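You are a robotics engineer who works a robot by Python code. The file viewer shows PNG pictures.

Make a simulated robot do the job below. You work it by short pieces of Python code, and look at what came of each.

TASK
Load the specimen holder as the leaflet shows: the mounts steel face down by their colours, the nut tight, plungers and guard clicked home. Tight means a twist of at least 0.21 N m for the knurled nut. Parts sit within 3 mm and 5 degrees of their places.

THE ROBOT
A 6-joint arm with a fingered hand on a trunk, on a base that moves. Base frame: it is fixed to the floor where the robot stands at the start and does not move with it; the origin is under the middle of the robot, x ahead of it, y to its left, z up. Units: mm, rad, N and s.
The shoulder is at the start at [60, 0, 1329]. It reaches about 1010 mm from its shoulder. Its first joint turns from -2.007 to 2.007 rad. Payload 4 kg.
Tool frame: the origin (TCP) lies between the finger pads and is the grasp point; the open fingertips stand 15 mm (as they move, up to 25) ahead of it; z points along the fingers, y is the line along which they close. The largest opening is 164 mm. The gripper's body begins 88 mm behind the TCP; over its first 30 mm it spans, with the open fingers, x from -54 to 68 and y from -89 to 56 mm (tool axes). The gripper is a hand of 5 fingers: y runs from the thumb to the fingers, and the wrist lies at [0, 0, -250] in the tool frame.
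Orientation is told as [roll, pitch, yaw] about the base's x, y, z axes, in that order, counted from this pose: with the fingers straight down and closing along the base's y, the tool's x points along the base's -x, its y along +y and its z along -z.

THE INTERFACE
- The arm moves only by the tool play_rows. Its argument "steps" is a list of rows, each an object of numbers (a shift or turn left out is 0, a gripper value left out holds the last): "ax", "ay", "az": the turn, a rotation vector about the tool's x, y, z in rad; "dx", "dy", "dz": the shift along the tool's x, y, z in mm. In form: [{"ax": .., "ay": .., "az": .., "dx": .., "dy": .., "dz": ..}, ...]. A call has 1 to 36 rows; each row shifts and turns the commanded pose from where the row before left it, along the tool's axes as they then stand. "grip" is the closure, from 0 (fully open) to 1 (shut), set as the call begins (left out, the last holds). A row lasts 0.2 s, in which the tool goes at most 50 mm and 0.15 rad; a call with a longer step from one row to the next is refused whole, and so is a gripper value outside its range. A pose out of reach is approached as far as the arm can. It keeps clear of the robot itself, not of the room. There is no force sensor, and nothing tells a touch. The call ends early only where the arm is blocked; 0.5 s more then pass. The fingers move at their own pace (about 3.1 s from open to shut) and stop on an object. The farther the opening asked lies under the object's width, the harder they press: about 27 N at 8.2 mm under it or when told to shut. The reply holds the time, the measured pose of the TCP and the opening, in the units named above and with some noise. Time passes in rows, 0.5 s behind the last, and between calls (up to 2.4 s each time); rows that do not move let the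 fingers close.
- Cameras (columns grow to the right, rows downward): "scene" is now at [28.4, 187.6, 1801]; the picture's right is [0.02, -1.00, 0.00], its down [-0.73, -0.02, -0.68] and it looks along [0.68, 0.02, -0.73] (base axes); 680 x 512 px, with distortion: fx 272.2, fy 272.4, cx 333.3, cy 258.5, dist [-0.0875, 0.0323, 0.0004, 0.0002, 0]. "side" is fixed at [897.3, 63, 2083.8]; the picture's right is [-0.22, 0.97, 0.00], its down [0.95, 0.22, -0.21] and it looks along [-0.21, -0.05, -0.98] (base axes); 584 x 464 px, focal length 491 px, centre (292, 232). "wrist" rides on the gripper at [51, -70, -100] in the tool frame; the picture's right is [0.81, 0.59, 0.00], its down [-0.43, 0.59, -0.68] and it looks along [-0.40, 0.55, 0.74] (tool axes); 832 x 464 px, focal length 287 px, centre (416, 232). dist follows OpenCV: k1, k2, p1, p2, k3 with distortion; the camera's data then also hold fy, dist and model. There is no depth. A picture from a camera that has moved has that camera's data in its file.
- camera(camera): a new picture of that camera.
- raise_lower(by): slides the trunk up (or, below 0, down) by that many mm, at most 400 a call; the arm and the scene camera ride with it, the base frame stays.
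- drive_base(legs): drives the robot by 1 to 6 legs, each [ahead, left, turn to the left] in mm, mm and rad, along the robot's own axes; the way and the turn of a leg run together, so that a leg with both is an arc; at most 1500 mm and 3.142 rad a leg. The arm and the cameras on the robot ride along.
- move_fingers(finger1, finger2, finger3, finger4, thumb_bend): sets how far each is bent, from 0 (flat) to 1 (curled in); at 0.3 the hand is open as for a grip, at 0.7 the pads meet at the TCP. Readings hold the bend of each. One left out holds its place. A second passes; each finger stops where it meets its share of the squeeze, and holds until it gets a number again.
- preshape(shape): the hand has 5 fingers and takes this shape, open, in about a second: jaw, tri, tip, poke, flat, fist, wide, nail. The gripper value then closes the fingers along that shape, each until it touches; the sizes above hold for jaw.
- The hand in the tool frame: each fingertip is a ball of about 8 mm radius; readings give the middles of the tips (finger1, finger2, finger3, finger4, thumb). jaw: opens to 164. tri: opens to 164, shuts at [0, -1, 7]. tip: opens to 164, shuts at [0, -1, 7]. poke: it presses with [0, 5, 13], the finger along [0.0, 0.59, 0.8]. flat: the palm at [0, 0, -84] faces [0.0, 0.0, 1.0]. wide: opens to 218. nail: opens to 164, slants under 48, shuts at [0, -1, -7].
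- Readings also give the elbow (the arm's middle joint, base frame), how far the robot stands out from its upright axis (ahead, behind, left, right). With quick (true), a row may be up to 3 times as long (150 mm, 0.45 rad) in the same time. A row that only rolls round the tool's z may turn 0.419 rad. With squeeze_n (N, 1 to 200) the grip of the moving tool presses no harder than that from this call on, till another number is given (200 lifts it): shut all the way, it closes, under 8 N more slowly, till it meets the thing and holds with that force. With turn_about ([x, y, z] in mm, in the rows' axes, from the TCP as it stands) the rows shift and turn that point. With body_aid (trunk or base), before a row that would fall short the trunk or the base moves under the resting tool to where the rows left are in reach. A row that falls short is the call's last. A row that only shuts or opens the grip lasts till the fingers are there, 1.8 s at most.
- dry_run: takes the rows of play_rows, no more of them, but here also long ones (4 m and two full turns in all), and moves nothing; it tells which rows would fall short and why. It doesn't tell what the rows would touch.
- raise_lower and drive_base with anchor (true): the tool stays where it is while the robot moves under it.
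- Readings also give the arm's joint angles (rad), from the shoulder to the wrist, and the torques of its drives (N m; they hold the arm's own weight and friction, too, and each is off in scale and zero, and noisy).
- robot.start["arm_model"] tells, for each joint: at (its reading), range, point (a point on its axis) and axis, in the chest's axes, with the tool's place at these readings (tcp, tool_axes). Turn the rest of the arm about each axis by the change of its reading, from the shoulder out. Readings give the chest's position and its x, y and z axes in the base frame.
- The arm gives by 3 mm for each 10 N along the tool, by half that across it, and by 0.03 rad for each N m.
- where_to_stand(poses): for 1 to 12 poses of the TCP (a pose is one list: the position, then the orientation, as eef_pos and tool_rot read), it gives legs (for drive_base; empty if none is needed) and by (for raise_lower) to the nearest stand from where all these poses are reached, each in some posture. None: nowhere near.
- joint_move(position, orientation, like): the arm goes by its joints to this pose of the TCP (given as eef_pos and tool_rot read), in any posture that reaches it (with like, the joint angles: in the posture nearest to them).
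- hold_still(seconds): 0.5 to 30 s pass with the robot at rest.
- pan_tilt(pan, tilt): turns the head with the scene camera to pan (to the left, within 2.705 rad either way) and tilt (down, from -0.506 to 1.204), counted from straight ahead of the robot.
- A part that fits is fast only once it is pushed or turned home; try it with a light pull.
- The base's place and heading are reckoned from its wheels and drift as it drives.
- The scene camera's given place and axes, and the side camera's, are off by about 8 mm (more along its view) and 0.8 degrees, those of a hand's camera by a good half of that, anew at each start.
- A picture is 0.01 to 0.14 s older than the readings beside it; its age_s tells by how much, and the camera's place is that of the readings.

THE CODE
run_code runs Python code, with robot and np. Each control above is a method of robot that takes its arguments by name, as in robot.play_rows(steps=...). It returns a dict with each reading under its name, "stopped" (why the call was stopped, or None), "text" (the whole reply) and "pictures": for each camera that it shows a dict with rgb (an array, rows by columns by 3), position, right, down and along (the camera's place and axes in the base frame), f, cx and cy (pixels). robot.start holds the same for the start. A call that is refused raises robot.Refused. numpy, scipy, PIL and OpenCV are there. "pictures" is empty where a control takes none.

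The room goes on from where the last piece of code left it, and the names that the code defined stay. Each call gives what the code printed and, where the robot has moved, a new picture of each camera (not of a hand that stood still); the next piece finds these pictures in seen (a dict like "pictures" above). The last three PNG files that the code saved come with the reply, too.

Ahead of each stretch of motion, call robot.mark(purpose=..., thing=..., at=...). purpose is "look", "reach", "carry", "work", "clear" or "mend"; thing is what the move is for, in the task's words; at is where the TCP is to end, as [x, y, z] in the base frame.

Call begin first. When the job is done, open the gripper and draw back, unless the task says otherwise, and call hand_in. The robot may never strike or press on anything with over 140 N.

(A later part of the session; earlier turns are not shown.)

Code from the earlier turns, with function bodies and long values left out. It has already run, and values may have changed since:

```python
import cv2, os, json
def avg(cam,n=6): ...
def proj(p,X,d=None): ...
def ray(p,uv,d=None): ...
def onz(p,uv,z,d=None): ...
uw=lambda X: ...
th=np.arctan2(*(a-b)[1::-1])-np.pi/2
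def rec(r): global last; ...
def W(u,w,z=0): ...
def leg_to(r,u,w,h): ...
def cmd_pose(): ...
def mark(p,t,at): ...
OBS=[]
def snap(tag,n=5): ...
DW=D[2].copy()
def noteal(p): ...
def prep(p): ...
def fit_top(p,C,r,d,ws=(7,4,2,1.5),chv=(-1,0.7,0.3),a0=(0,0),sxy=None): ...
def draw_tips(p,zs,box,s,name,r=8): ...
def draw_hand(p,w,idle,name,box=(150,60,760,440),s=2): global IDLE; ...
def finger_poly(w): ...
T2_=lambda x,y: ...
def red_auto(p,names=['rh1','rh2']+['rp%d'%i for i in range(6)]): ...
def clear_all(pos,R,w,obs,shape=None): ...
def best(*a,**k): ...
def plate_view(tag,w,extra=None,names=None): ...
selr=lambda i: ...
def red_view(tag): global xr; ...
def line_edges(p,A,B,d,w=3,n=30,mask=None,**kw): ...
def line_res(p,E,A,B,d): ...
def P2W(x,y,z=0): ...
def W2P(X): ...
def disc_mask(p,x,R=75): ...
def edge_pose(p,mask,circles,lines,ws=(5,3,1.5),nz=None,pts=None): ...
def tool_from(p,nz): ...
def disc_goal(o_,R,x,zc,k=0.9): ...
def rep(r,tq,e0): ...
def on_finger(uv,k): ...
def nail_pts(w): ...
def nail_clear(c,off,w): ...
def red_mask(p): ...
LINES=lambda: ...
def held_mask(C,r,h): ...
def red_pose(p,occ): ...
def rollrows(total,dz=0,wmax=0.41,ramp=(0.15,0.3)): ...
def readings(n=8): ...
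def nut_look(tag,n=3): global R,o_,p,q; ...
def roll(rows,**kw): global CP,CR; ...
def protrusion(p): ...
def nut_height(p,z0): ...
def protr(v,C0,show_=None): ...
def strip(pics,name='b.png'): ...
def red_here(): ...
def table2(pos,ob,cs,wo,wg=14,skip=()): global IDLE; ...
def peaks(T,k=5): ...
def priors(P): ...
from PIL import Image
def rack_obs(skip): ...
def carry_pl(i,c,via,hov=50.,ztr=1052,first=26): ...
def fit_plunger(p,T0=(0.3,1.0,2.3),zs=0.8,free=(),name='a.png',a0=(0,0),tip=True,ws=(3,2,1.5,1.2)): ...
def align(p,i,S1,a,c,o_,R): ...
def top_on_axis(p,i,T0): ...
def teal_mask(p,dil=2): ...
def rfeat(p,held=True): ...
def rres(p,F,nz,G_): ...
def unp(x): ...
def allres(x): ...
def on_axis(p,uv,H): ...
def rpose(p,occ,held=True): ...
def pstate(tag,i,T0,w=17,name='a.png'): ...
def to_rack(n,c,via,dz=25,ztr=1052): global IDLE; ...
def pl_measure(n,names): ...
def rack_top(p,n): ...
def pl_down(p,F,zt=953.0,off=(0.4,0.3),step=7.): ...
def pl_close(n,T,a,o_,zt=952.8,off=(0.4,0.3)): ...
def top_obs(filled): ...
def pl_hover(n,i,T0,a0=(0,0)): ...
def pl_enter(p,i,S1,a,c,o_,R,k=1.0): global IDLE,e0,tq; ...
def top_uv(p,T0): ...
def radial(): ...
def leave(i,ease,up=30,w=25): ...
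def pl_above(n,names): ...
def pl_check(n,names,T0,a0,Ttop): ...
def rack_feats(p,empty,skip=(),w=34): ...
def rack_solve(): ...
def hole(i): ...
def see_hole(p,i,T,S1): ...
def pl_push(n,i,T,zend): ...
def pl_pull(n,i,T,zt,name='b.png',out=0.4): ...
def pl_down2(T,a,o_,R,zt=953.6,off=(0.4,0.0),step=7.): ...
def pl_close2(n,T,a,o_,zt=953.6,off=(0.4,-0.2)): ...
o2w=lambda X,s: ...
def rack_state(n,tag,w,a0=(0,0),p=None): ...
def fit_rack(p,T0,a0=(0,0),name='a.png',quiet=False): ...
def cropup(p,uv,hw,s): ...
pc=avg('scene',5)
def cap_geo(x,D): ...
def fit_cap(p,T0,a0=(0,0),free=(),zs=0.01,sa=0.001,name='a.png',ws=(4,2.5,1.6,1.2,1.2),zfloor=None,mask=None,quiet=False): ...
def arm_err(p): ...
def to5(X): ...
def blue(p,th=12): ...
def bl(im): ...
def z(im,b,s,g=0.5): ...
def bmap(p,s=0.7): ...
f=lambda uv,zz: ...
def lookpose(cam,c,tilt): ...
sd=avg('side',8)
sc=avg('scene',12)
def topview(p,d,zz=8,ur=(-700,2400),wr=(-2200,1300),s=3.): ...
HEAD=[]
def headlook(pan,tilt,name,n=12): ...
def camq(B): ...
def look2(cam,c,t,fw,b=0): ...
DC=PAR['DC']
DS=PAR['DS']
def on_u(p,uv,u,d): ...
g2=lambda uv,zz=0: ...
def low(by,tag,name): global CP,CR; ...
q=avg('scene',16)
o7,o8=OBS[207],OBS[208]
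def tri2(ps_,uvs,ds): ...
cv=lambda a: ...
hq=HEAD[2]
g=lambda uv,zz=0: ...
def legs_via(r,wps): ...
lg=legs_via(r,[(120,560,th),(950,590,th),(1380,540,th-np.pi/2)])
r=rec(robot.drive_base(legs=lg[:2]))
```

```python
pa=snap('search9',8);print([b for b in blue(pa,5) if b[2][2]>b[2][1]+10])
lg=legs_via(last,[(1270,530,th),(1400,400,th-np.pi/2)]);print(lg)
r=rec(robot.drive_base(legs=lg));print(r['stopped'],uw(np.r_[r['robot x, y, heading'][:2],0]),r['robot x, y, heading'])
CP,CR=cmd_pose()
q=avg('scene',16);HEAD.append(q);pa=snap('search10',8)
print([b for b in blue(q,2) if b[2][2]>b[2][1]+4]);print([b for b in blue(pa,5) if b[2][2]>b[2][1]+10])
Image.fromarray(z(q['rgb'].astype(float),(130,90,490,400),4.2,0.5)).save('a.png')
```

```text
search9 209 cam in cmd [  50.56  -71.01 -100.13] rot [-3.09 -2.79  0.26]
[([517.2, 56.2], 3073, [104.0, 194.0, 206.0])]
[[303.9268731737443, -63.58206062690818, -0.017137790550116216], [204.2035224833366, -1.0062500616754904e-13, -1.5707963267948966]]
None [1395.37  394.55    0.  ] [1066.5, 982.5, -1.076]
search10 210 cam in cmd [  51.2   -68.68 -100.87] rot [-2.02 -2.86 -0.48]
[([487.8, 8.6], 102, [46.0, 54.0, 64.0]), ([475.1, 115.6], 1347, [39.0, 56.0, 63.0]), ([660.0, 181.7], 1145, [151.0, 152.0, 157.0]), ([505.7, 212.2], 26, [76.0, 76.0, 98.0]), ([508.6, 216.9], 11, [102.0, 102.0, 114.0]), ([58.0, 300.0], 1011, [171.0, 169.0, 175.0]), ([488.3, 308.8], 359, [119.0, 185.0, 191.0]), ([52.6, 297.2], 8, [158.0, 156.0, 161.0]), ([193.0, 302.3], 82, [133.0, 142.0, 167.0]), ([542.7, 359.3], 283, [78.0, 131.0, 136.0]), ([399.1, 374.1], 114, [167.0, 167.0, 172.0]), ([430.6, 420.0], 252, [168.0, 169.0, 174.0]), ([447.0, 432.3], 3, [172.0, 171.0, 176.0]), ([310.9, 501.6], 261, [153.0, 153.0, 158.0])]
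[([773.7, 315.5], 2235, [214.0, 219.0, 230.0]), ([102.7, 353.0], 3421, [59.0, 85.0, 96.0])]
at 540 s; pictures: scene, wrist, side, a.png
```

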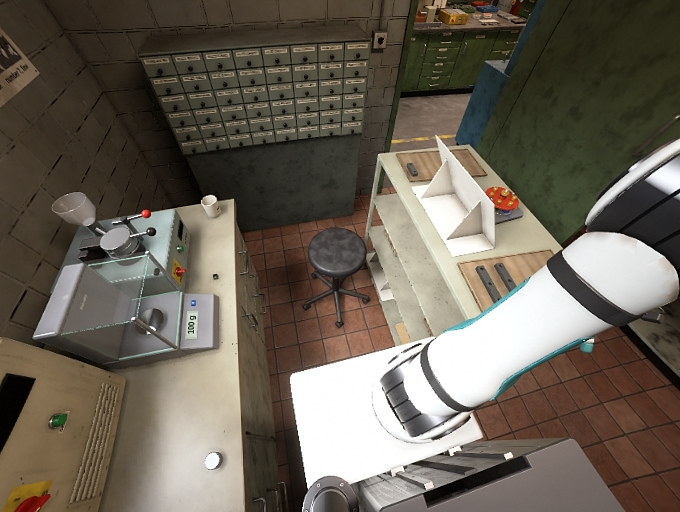

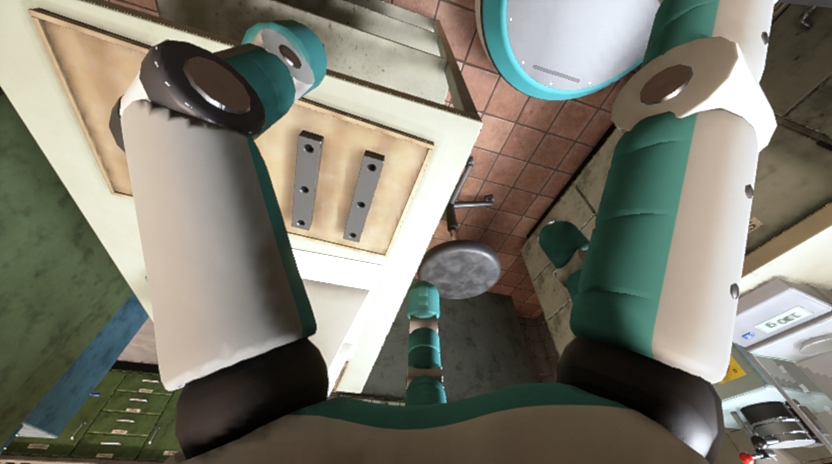

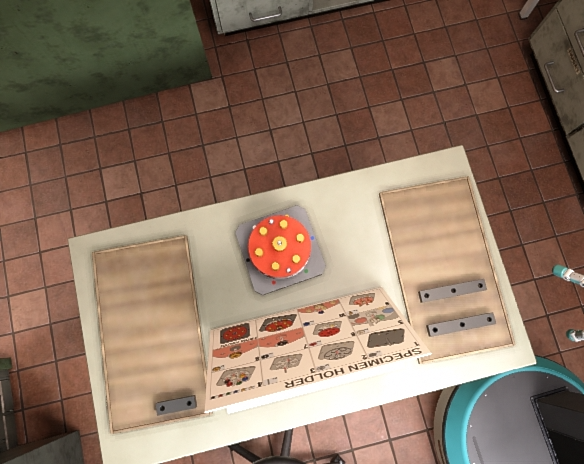

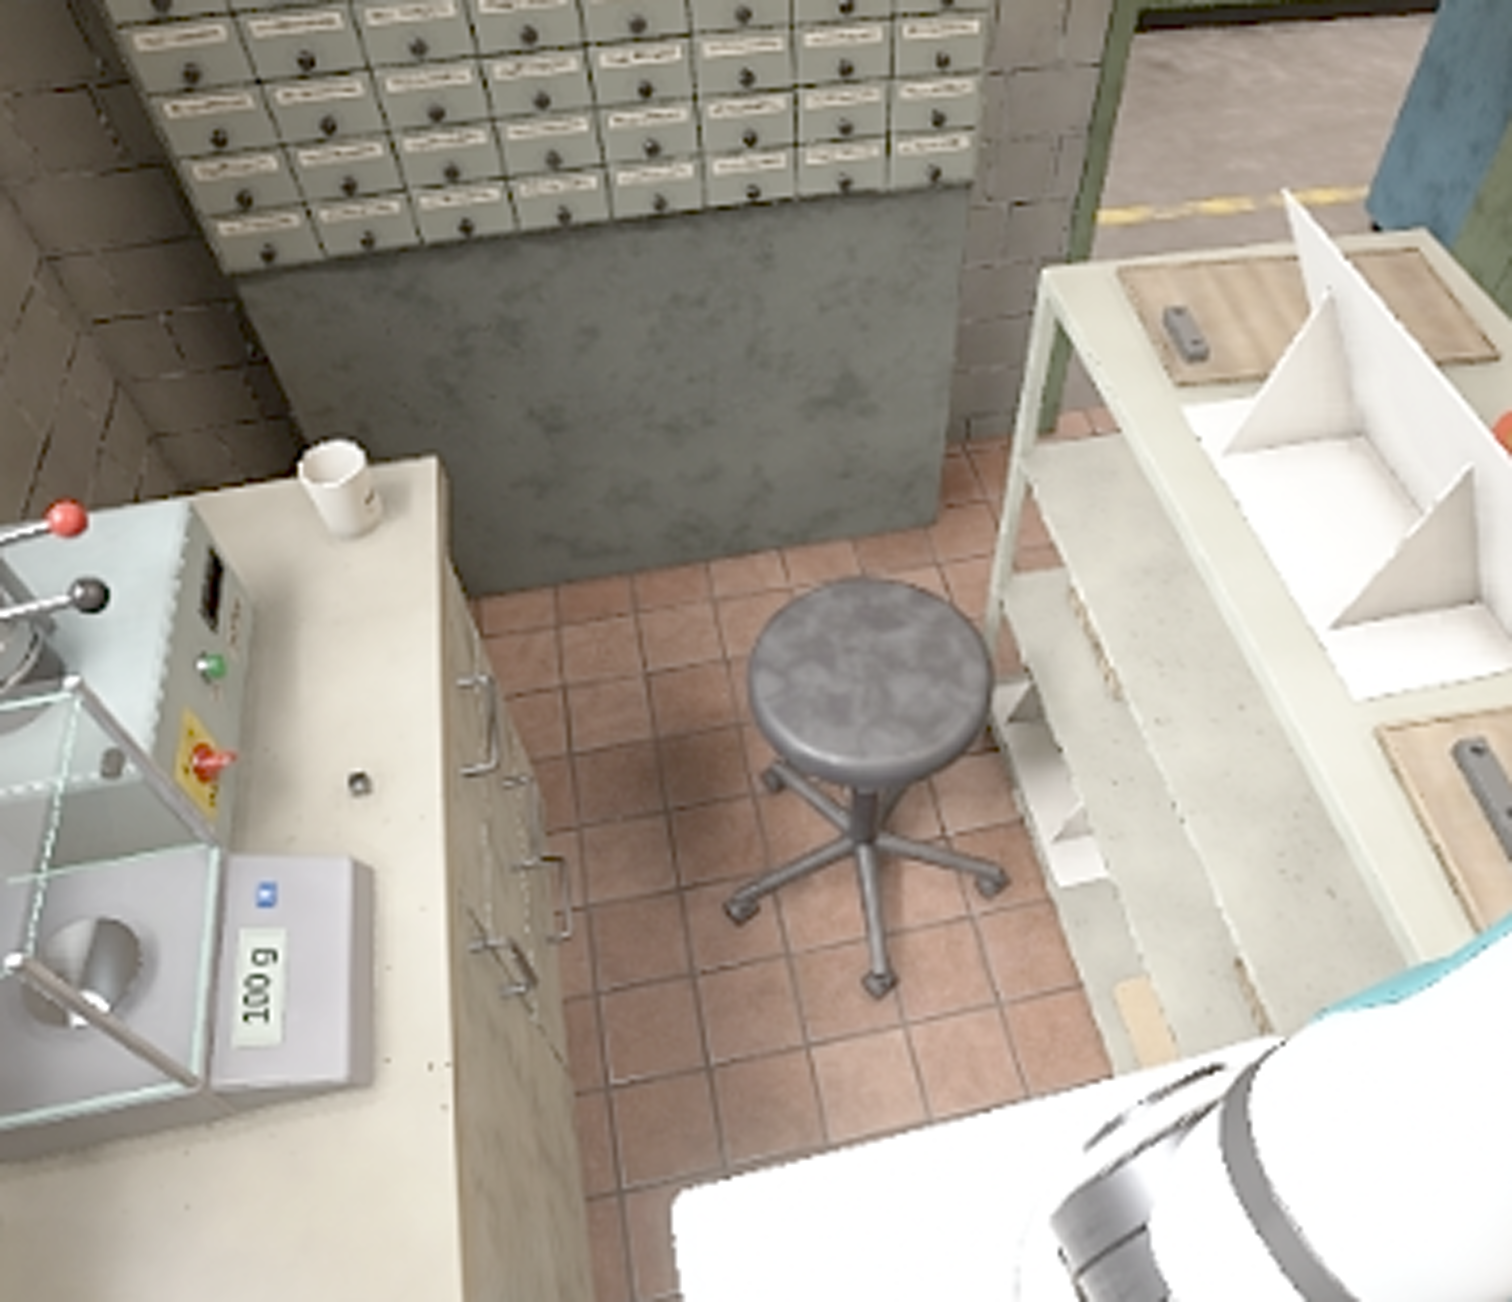

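```python
tiles=[]
for nm,o,d_ in [('s2',OBS[202],DW),('s3',OBS[203],DW),('s4',OBS[204],DW),('s5',OBS[205],DW),('h0',HEAD[0],DC),('h3',HEAD[3],DC),('h5',HEAD[5],DC),('sc',sc,DC),('pc',pc,DC)]:
    X=np.array([701,-3,950.]);uv=proj(o,X,d_)[0];rad=o['f']*130/((X-o['position'])@np.array(o['along']))*1.2
    M=np.array([[250/rad,0,250-uv[0]*250/rad],[0,250/rad,250-uv[1]*250/rad]])
    tiles.append(cv2.warpAffine((255*(o['rgb']/255.)**0.7).astype(np.uint8),M,(500,500),flags=cv2.INTER_CUBIC))
Image.fromarray(np.vstack([np.hstack(tiles[i:i+3]) for i in (0,3,6)])).save('a.png')
o=OBS[204];Image.fromarray(z(o['rgb'].astype(float),(290,0,430,150),9,0.4)).save('b.png')
```

```text
at 540 s; pictures: a.png, b.png
```

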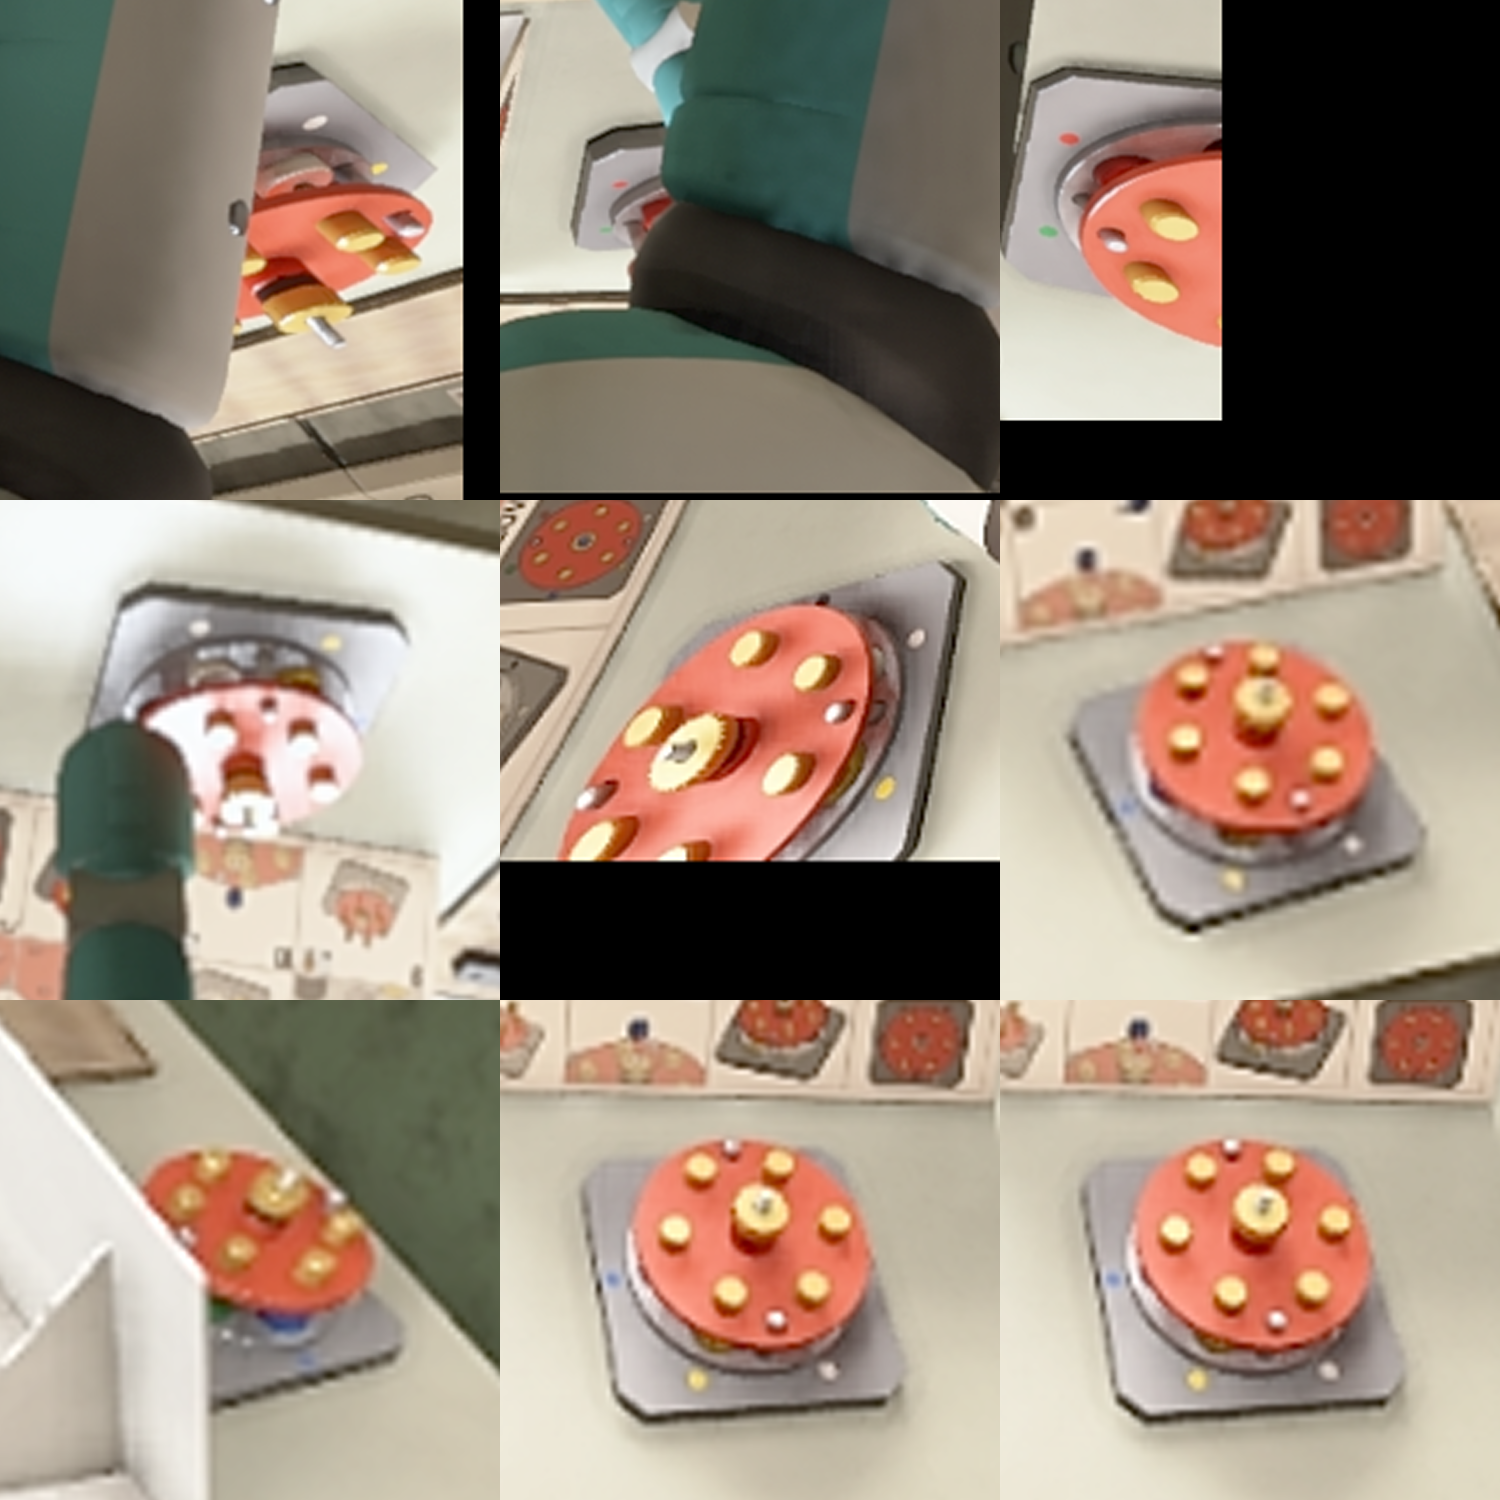

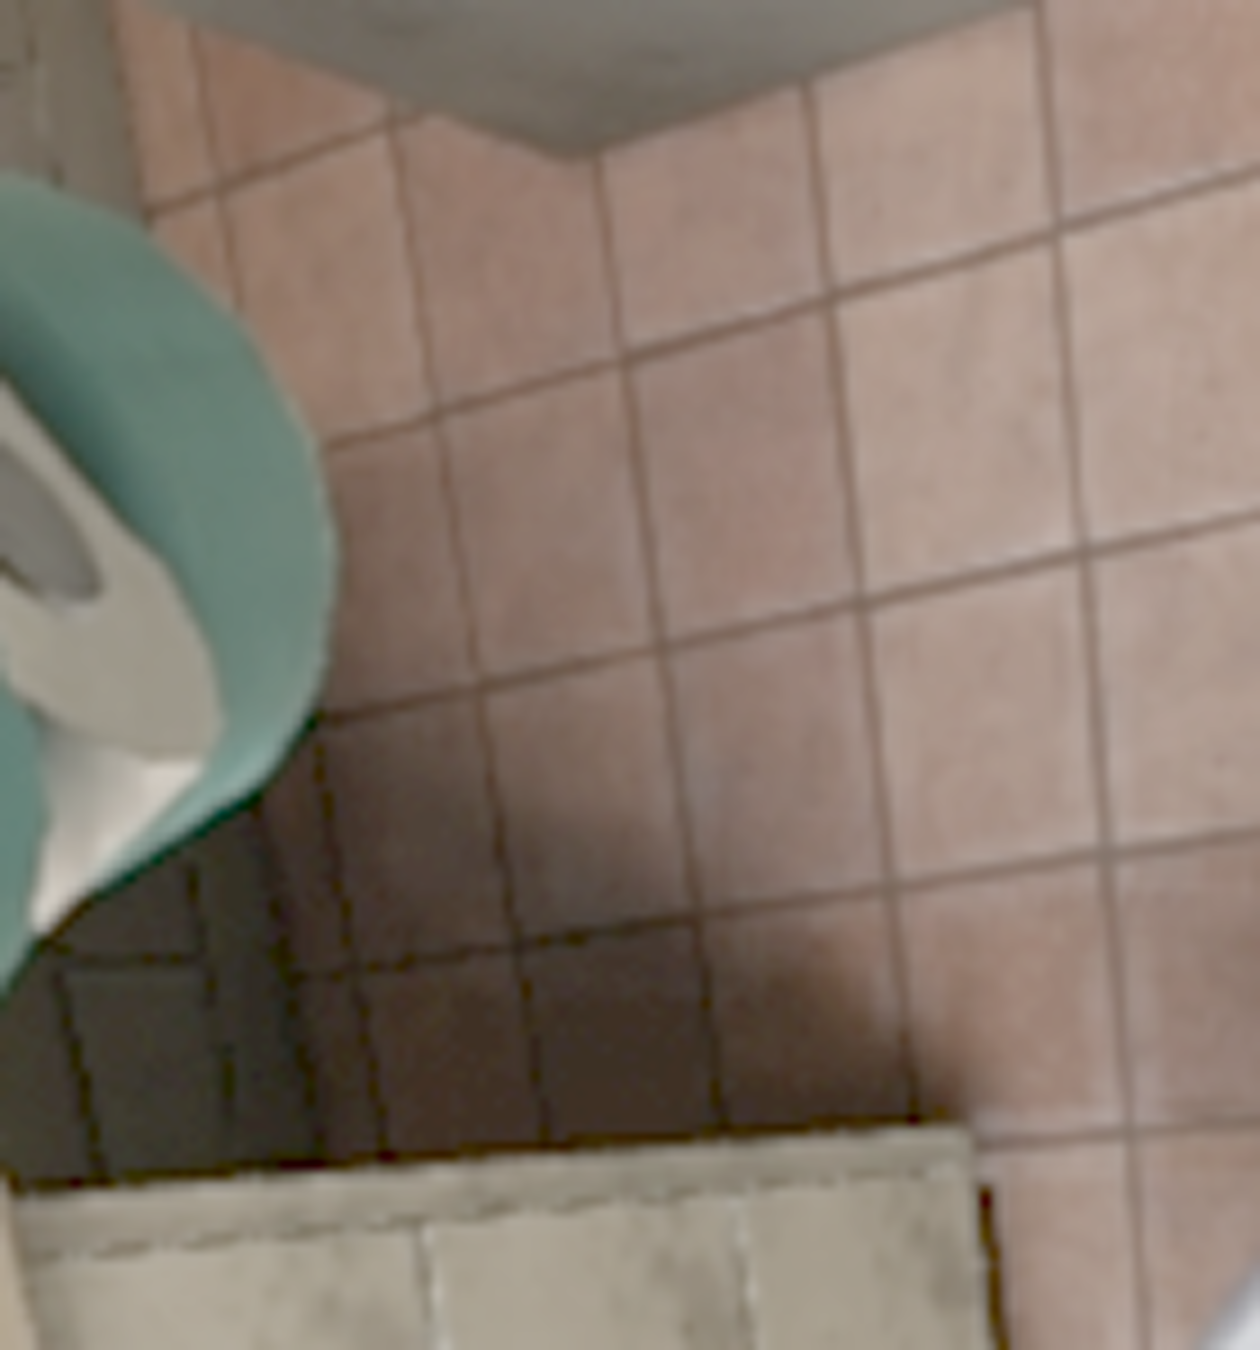

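```python
hq=HEAD[5];g=lambda uv,zz=0:uw(onz(hq,np.array(uv)/4.2+[130,90],zz,DC)).round()
print('table back right',g((1043,270),908),'front right',g((1422,230),908),'cabinet foot',g((935,522)),'locker foot',g((1372,228)),'jamb',g((1055,430)))
print('plate centre',uw(onz(hq,np.array([502.5,198.]),964,DC)))
print(uw(onz(sd,np.array([178,621])/2.6,908,DS)),uw(onz(sd,np.array([1394,944])/2.6,908,DS)))
hq=HEAD[0];g=lambda uv,zz=0:uw(onz(hq,np.array(uv)/2.2,zz,DC)).round()
print('jamb',g((497,643)),g((503,612)),'door hinge',g((785,590)),g((790,640)),'door end',g((893,928)),'cart',g((455,435)),g((553,423)),'ext',g((487,555),100),'locker',g((783,485)),'bench',g((557,355)))
```

```text
table back right [1025. -815.  908.] front right [ 478. -813.  908.] cabinet foot [  975. -1270.     0.] locker foot [ -559. -2143.     0.] jamb [  625. -1498.     0.]
plate centre [ 620.39 -321.32  964.  ]
[ 473.65 -811.47  908.  ] [1029.79  197.72  908.  ]
jamb [  639. -1490.     0.] [  627. -1625.     0.] door hinge [ -403. -1555.    -0.] [ -367. -1333.     0.] door end [-416. -413.    0.] cart [  939. -2759.     0.] [  468. -2772.     0.] ext [  672. -1823.   100.] locker [ -535. -2134.    -0.] bench [  462. -3439.     0.]
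at 540 s; pictures: none, as the robot has not moved
```

```python
mark('mend','guard',W(260,-1620,1160))
lg=legs_via(last,[(1270,530,th),(950,590,th),(130,570,th),(60,100,th),(110,-1150,th)]);print(np.round(lg,2))
r=rec(robot.drive_base(legs=lg));print(r['stopped'],uw(np.r_[r['robot x, y, heading'][:2],0]),r['robot x, y, heading'])
CP,CR=cmd_pose()
q=avg('scene',12);HEAD.append(q);pa=snap('search11',8)
print([b for b in blue(q,2) if b[2][2]>b[2][1]+8]);print([b for b in blue(pa,5) if b[2][2]>b[2][1]+10])
Image.fromarray(z(q['rgb'].astype(float),(0,0,680,512),2.2,0.55)).save('a.png')
Image.fromarray(z(pa['rgb'].astype(float),(0,0,832,464),2,0.6)).save('b.png')
```

```text
[[ -204.01    10.53     1.54]
 [ -320.      60.       0.  ]
 [ -820.     -20.       0.  ]
 [  -70.    -470.       0.  ]
 [   50.   -1250.       0.  ]]
None [   87.59 -1111.08     0.  ] [580.2, -951.6, 0.45]
search11 211 cam in cmd [  50.15  -70.08 -100.94] rot [-1.64 -2.43 -0.24]
[([560.5, 93.9], 121, [64.0, 76.0, 85.0]), ([123.5, 215.5], 4, [56.0, 52.0, 65.0]), ([99.0, 264.0], 9, [49.0, 50.0, 64.0]), ([92.0, 275.2], 4, [50.0, 46.0, 56.0]), ([234.5, 368.5], 28, [37.0, 35.0, 51.0])]
[([16.8, 352.5], 714, [38.0, 53.0, 64.0]), ([786.6, 402.8], 5, [61.0, 60.0, 74.0]), ([761.0, 459.5], 2, [65.0, 62.0, 78.0])]
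at 559 s; pictures: scene, wrist, side, a.png, b.png
```

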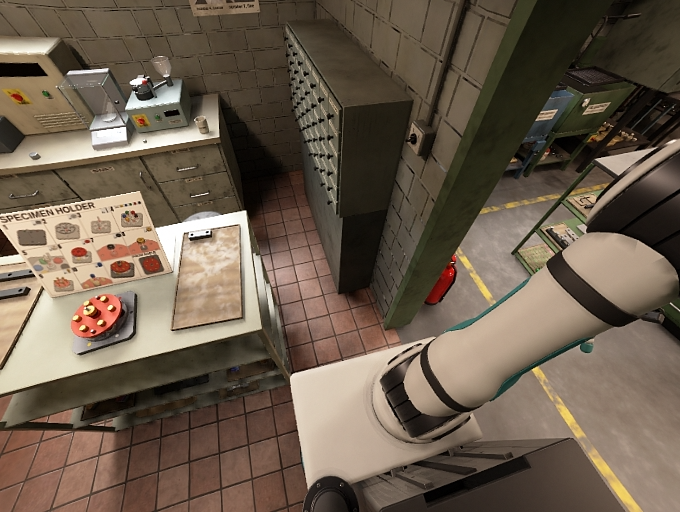

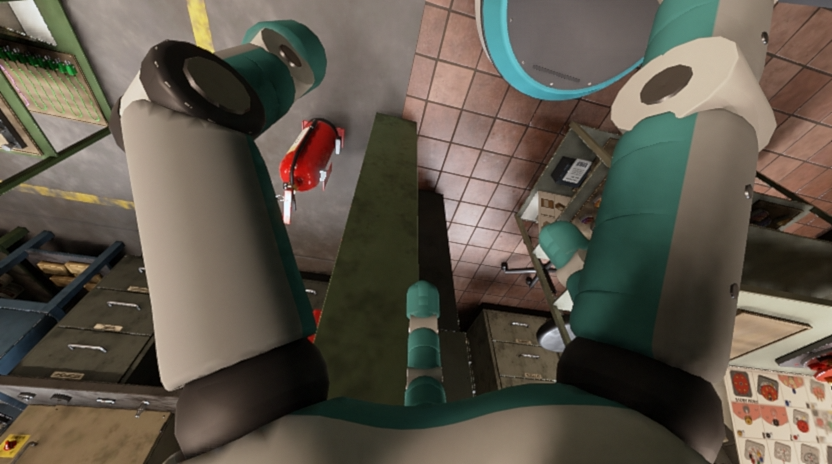

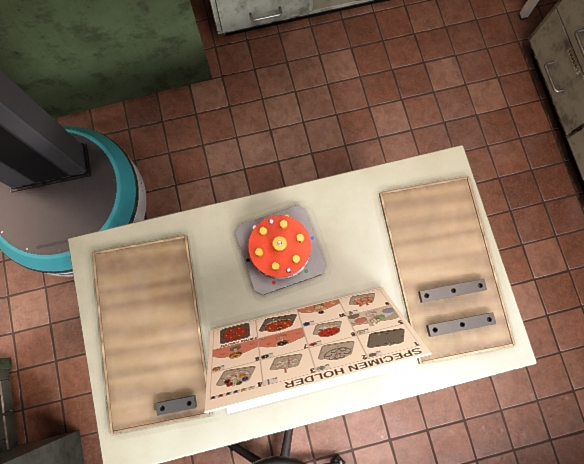

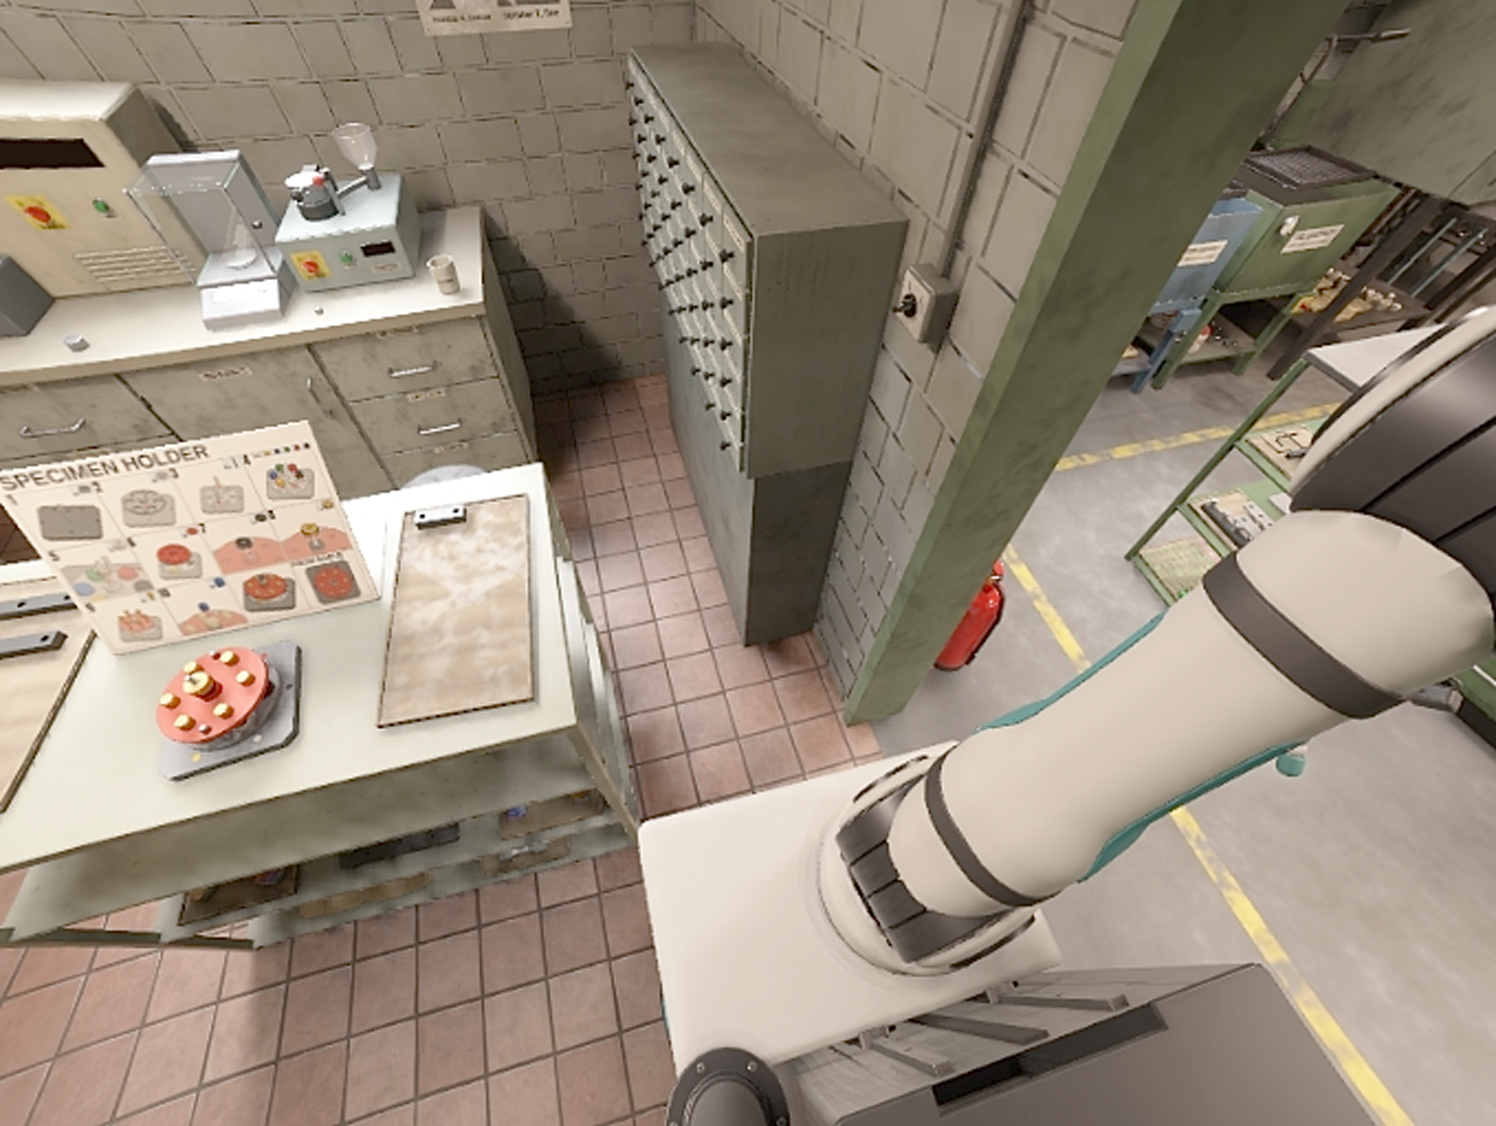

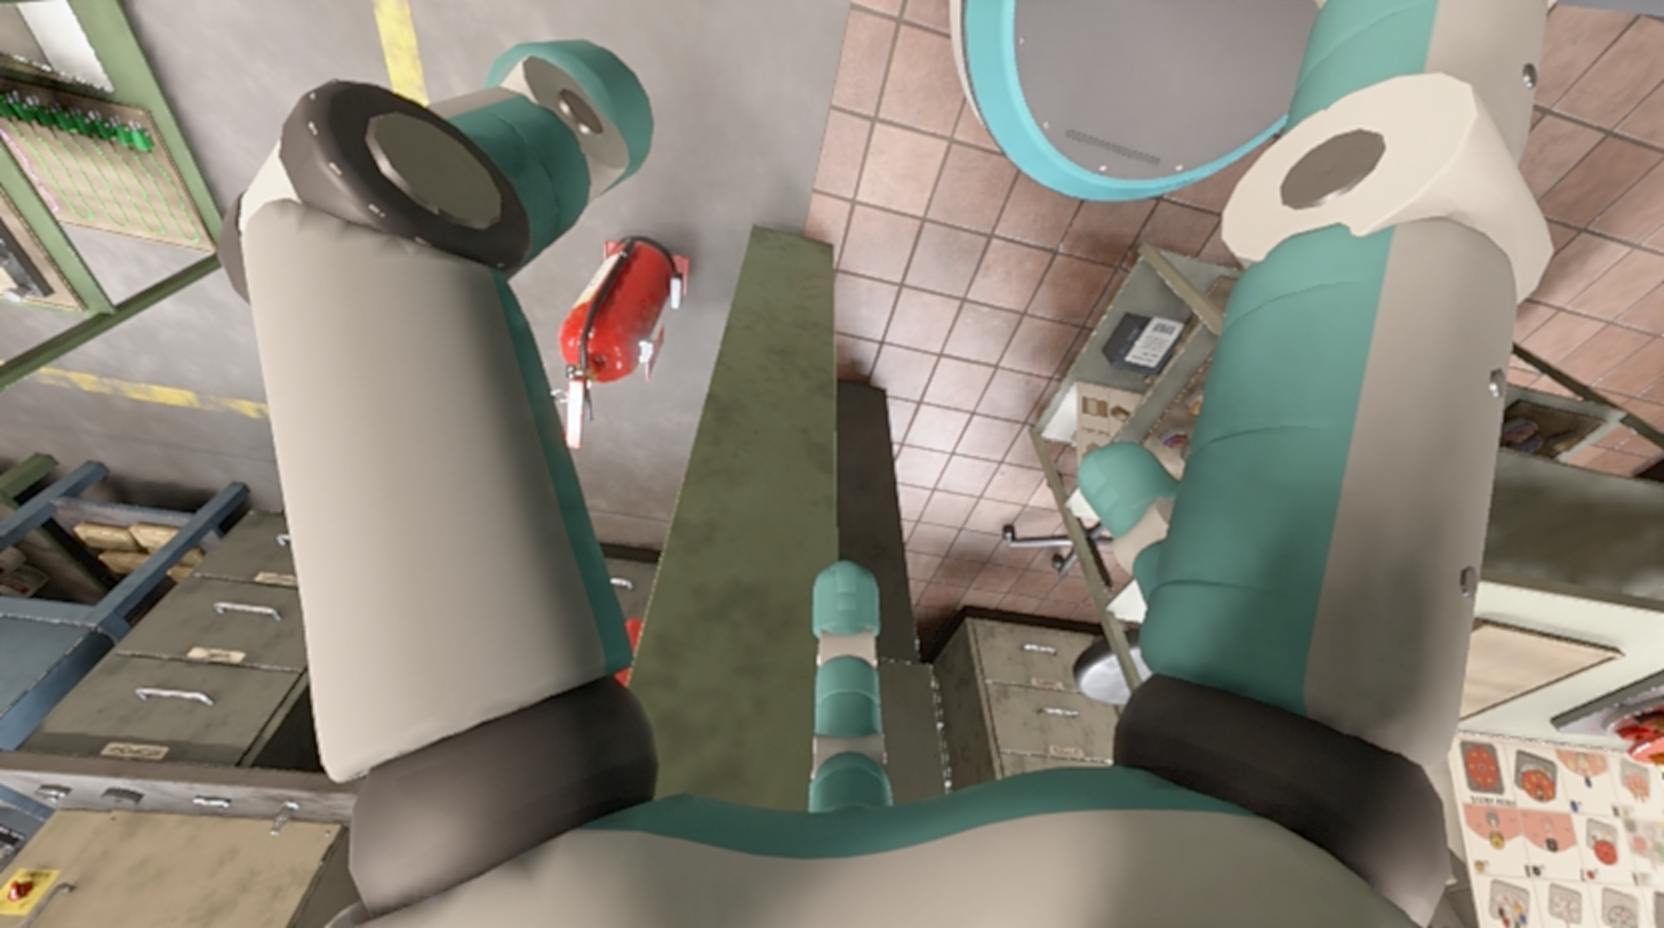

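```python
hq=HEAD[2]
Image.fromarray(z(hq['rgb'].astype(float),(200,130,400,400),5.5,0.42)).save('a.png')
v=bmap(hq,0.6)
Image.fromarray(cv2.resize(np.clip(100+v*900,0,255).astype(np.uint8),None,fx=2.3,fy=2.3,interpolation=cv2.INTER_NEAREST)).save('b.png')
Image.fromarray(z(q['rgb'].astype(float),(60,280,160,370),12,0.6)).save('c.png')
```

```text
at 559 s; pictures: a.png, b.png, c.png
```

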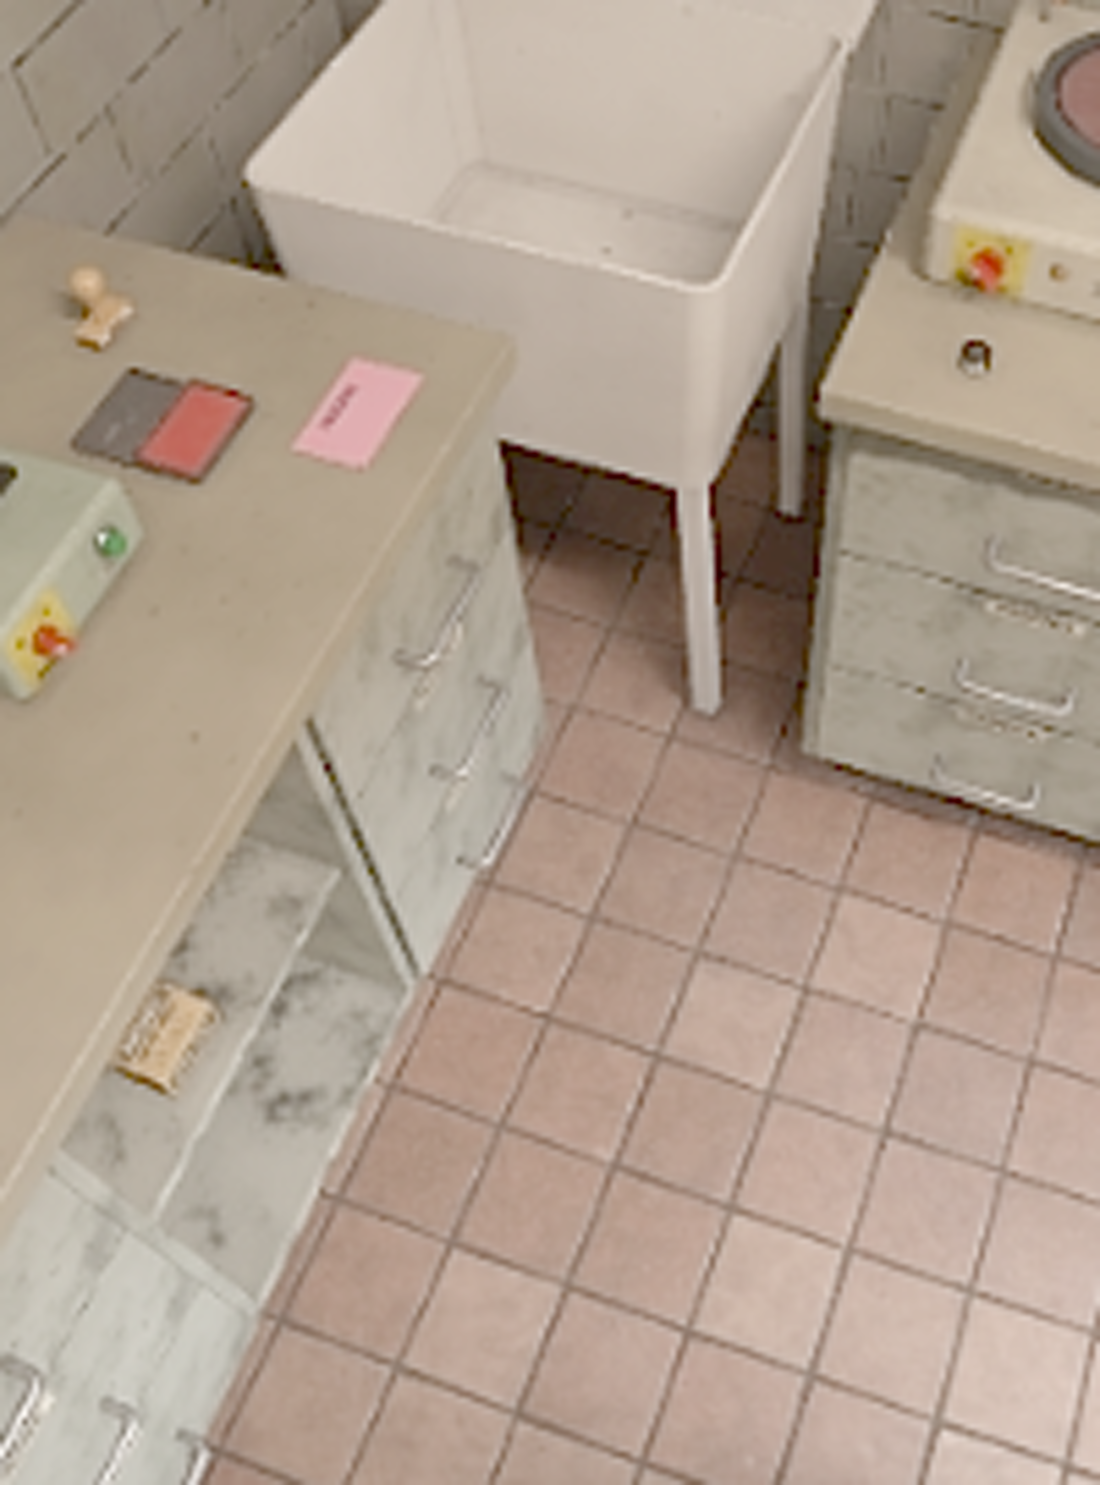

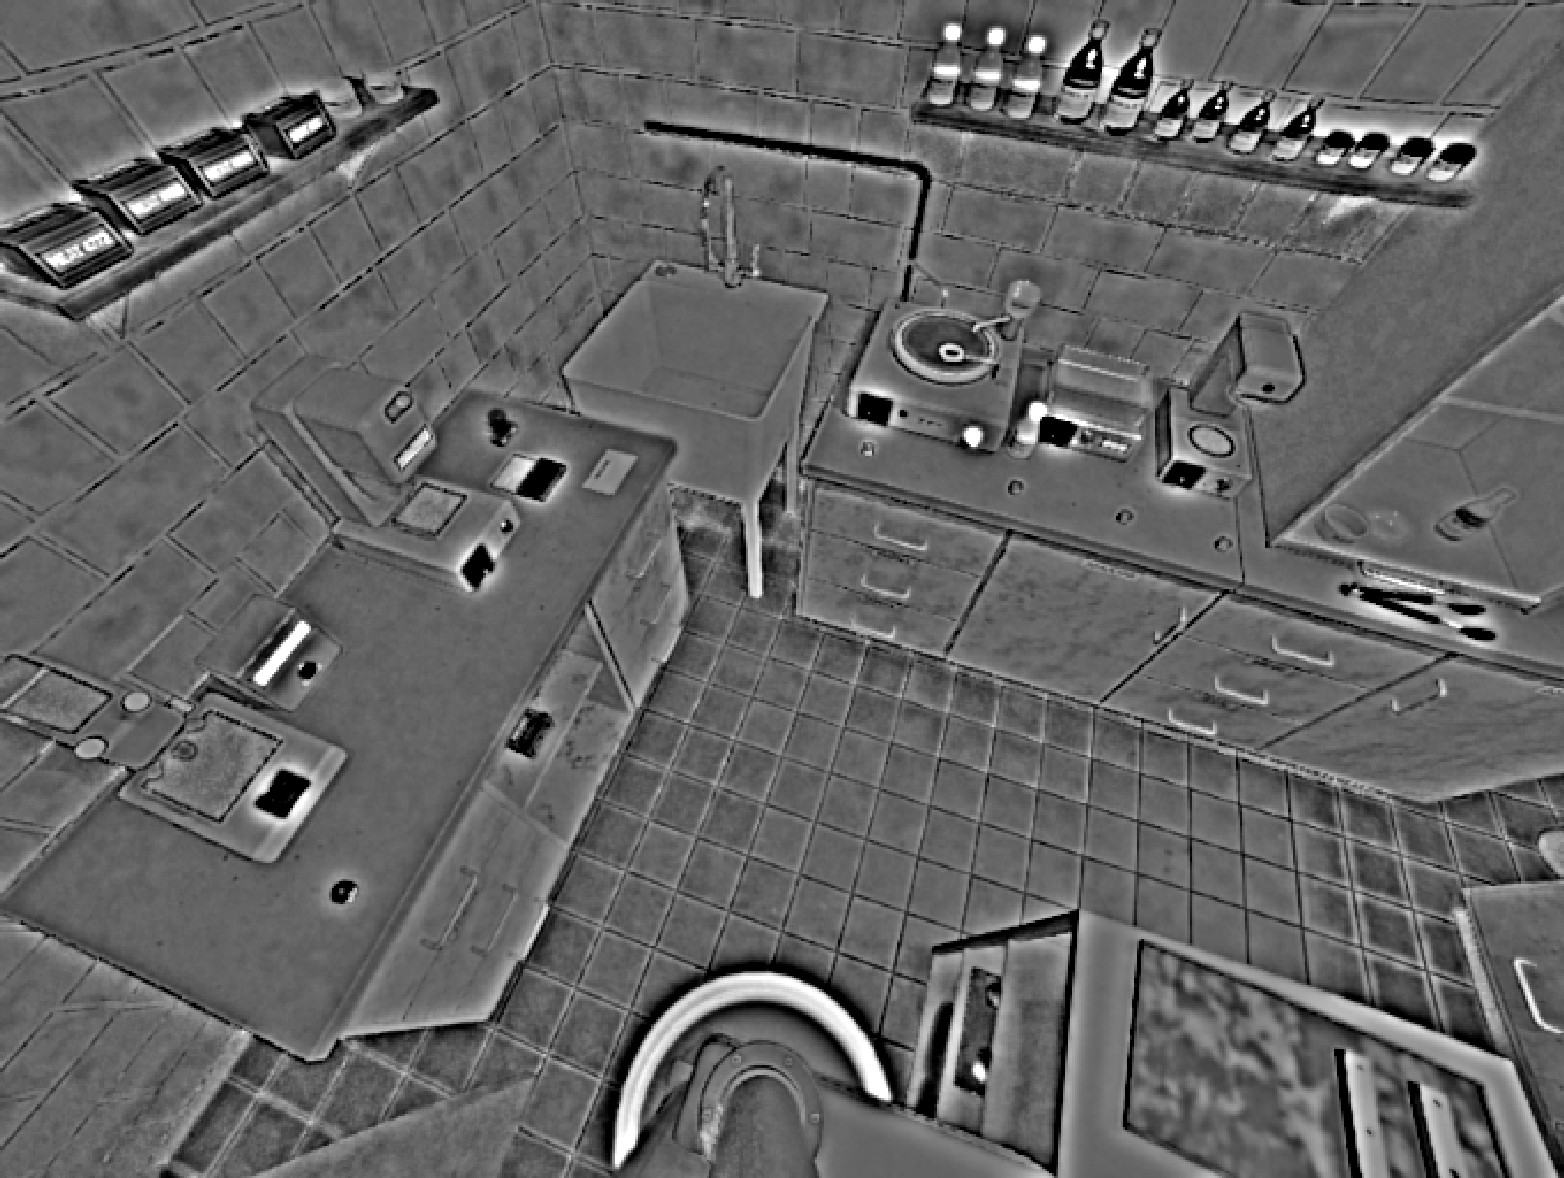

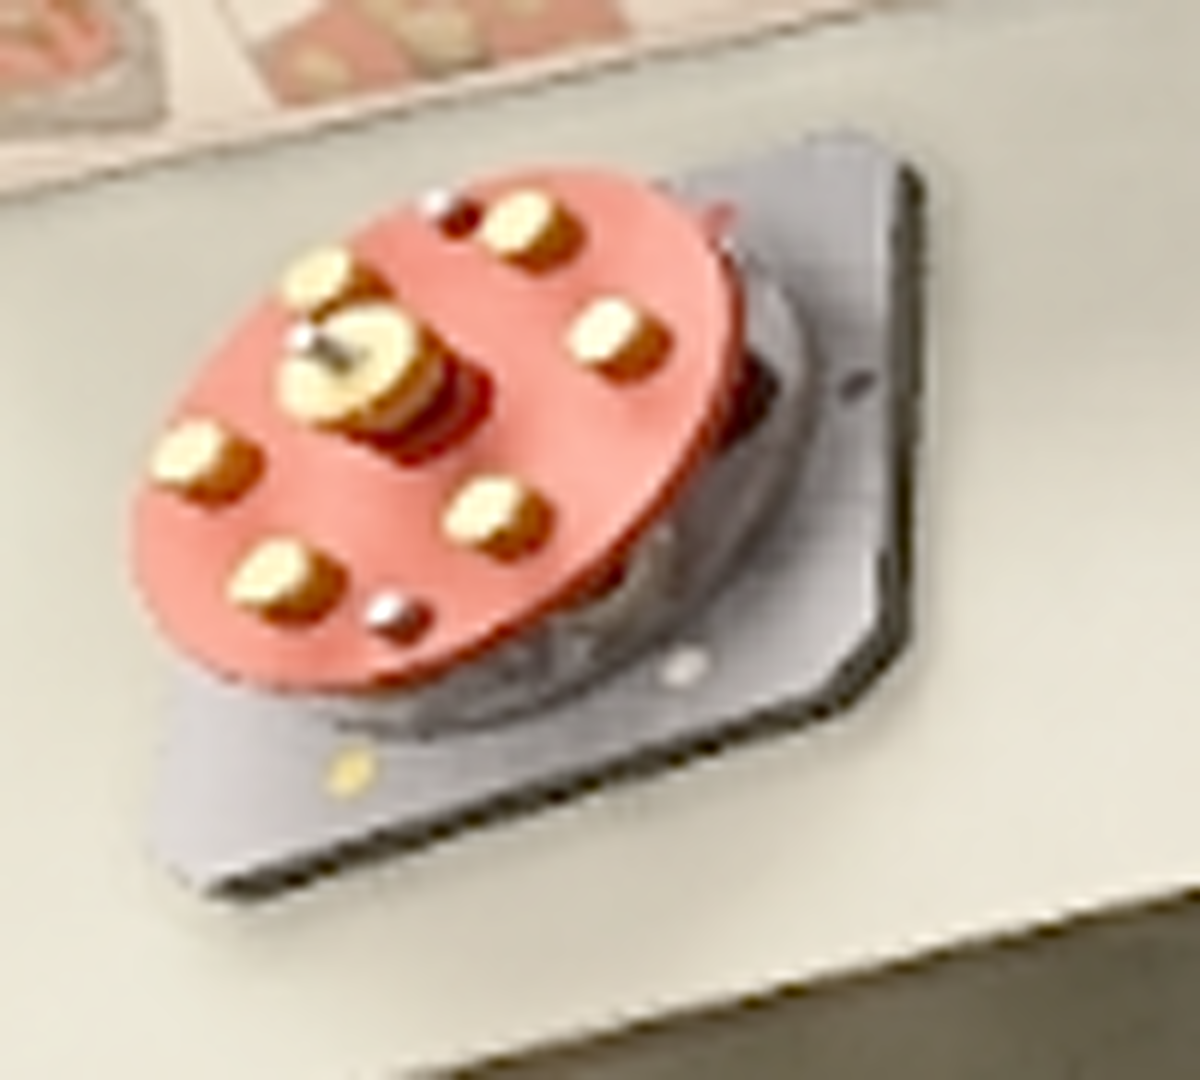

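```python
mark('mend','guard',W(230,60,360))
r=rec(robot.pan_tilt(pan=2.45,tilt=0.8))
q=avg('scene',12);HEAD.append(q)
lg=legs_via(last,[(60,100,th),(80,530,th)]);print(np.round(lg,2))
r=rec(robot.drive_base(legs=lg));print(r['stopped'],uw(np.r_[r['robot x, y, heading'][:2],0]),r['robot x, y, heading'])
CP,CR=cmd_pose();print(uw(CP))
Image.fromarray(z(q['rgb'].astype(float),(0,0,680,512),2.2,0.5)).save('b.png')
q=avg('scene',12);HEAD.append(q)
print([b for b in blue(q,2) if b[2][2]>b[2][1]+4])
Image.fromarray(z(q['rgb'].astype(float),(0,0,680,512),2.2,0.5)).save('a.png')
```

```text
[[ -39.05 1210.7     0.02]
 [  20.    430.      0.  ]]
None [ 66.5 565.7   0. ] [-196.3, 534.7, 0.483]
[ 225.97   98.16 1160.37]
[([597.8, 167.2], 196, [33.0, 45.0, 64.0]), ([654.9, 182.9], 284, [35.0, 46.0, 65.0]), ([581.5, 197.0], 121, [64.0, 69.0, 78.0]), ([631.8, 214.2], 89, [67.0, 72.0, 81.0]), ([633.7, 218.5], 11, [73.0, 75.0, 81.0]), ([670.4, 229.8], 26, [28.0, 31.0, 37.0]), ([678.7, 240.7], 3, [57.0, 60.0, 66.0]), ([488.2, 490.7], 194, [37.0, 53.0, 83.0])]
at 570 s; pictures: scene, wrist, side, b.png, a.png
```

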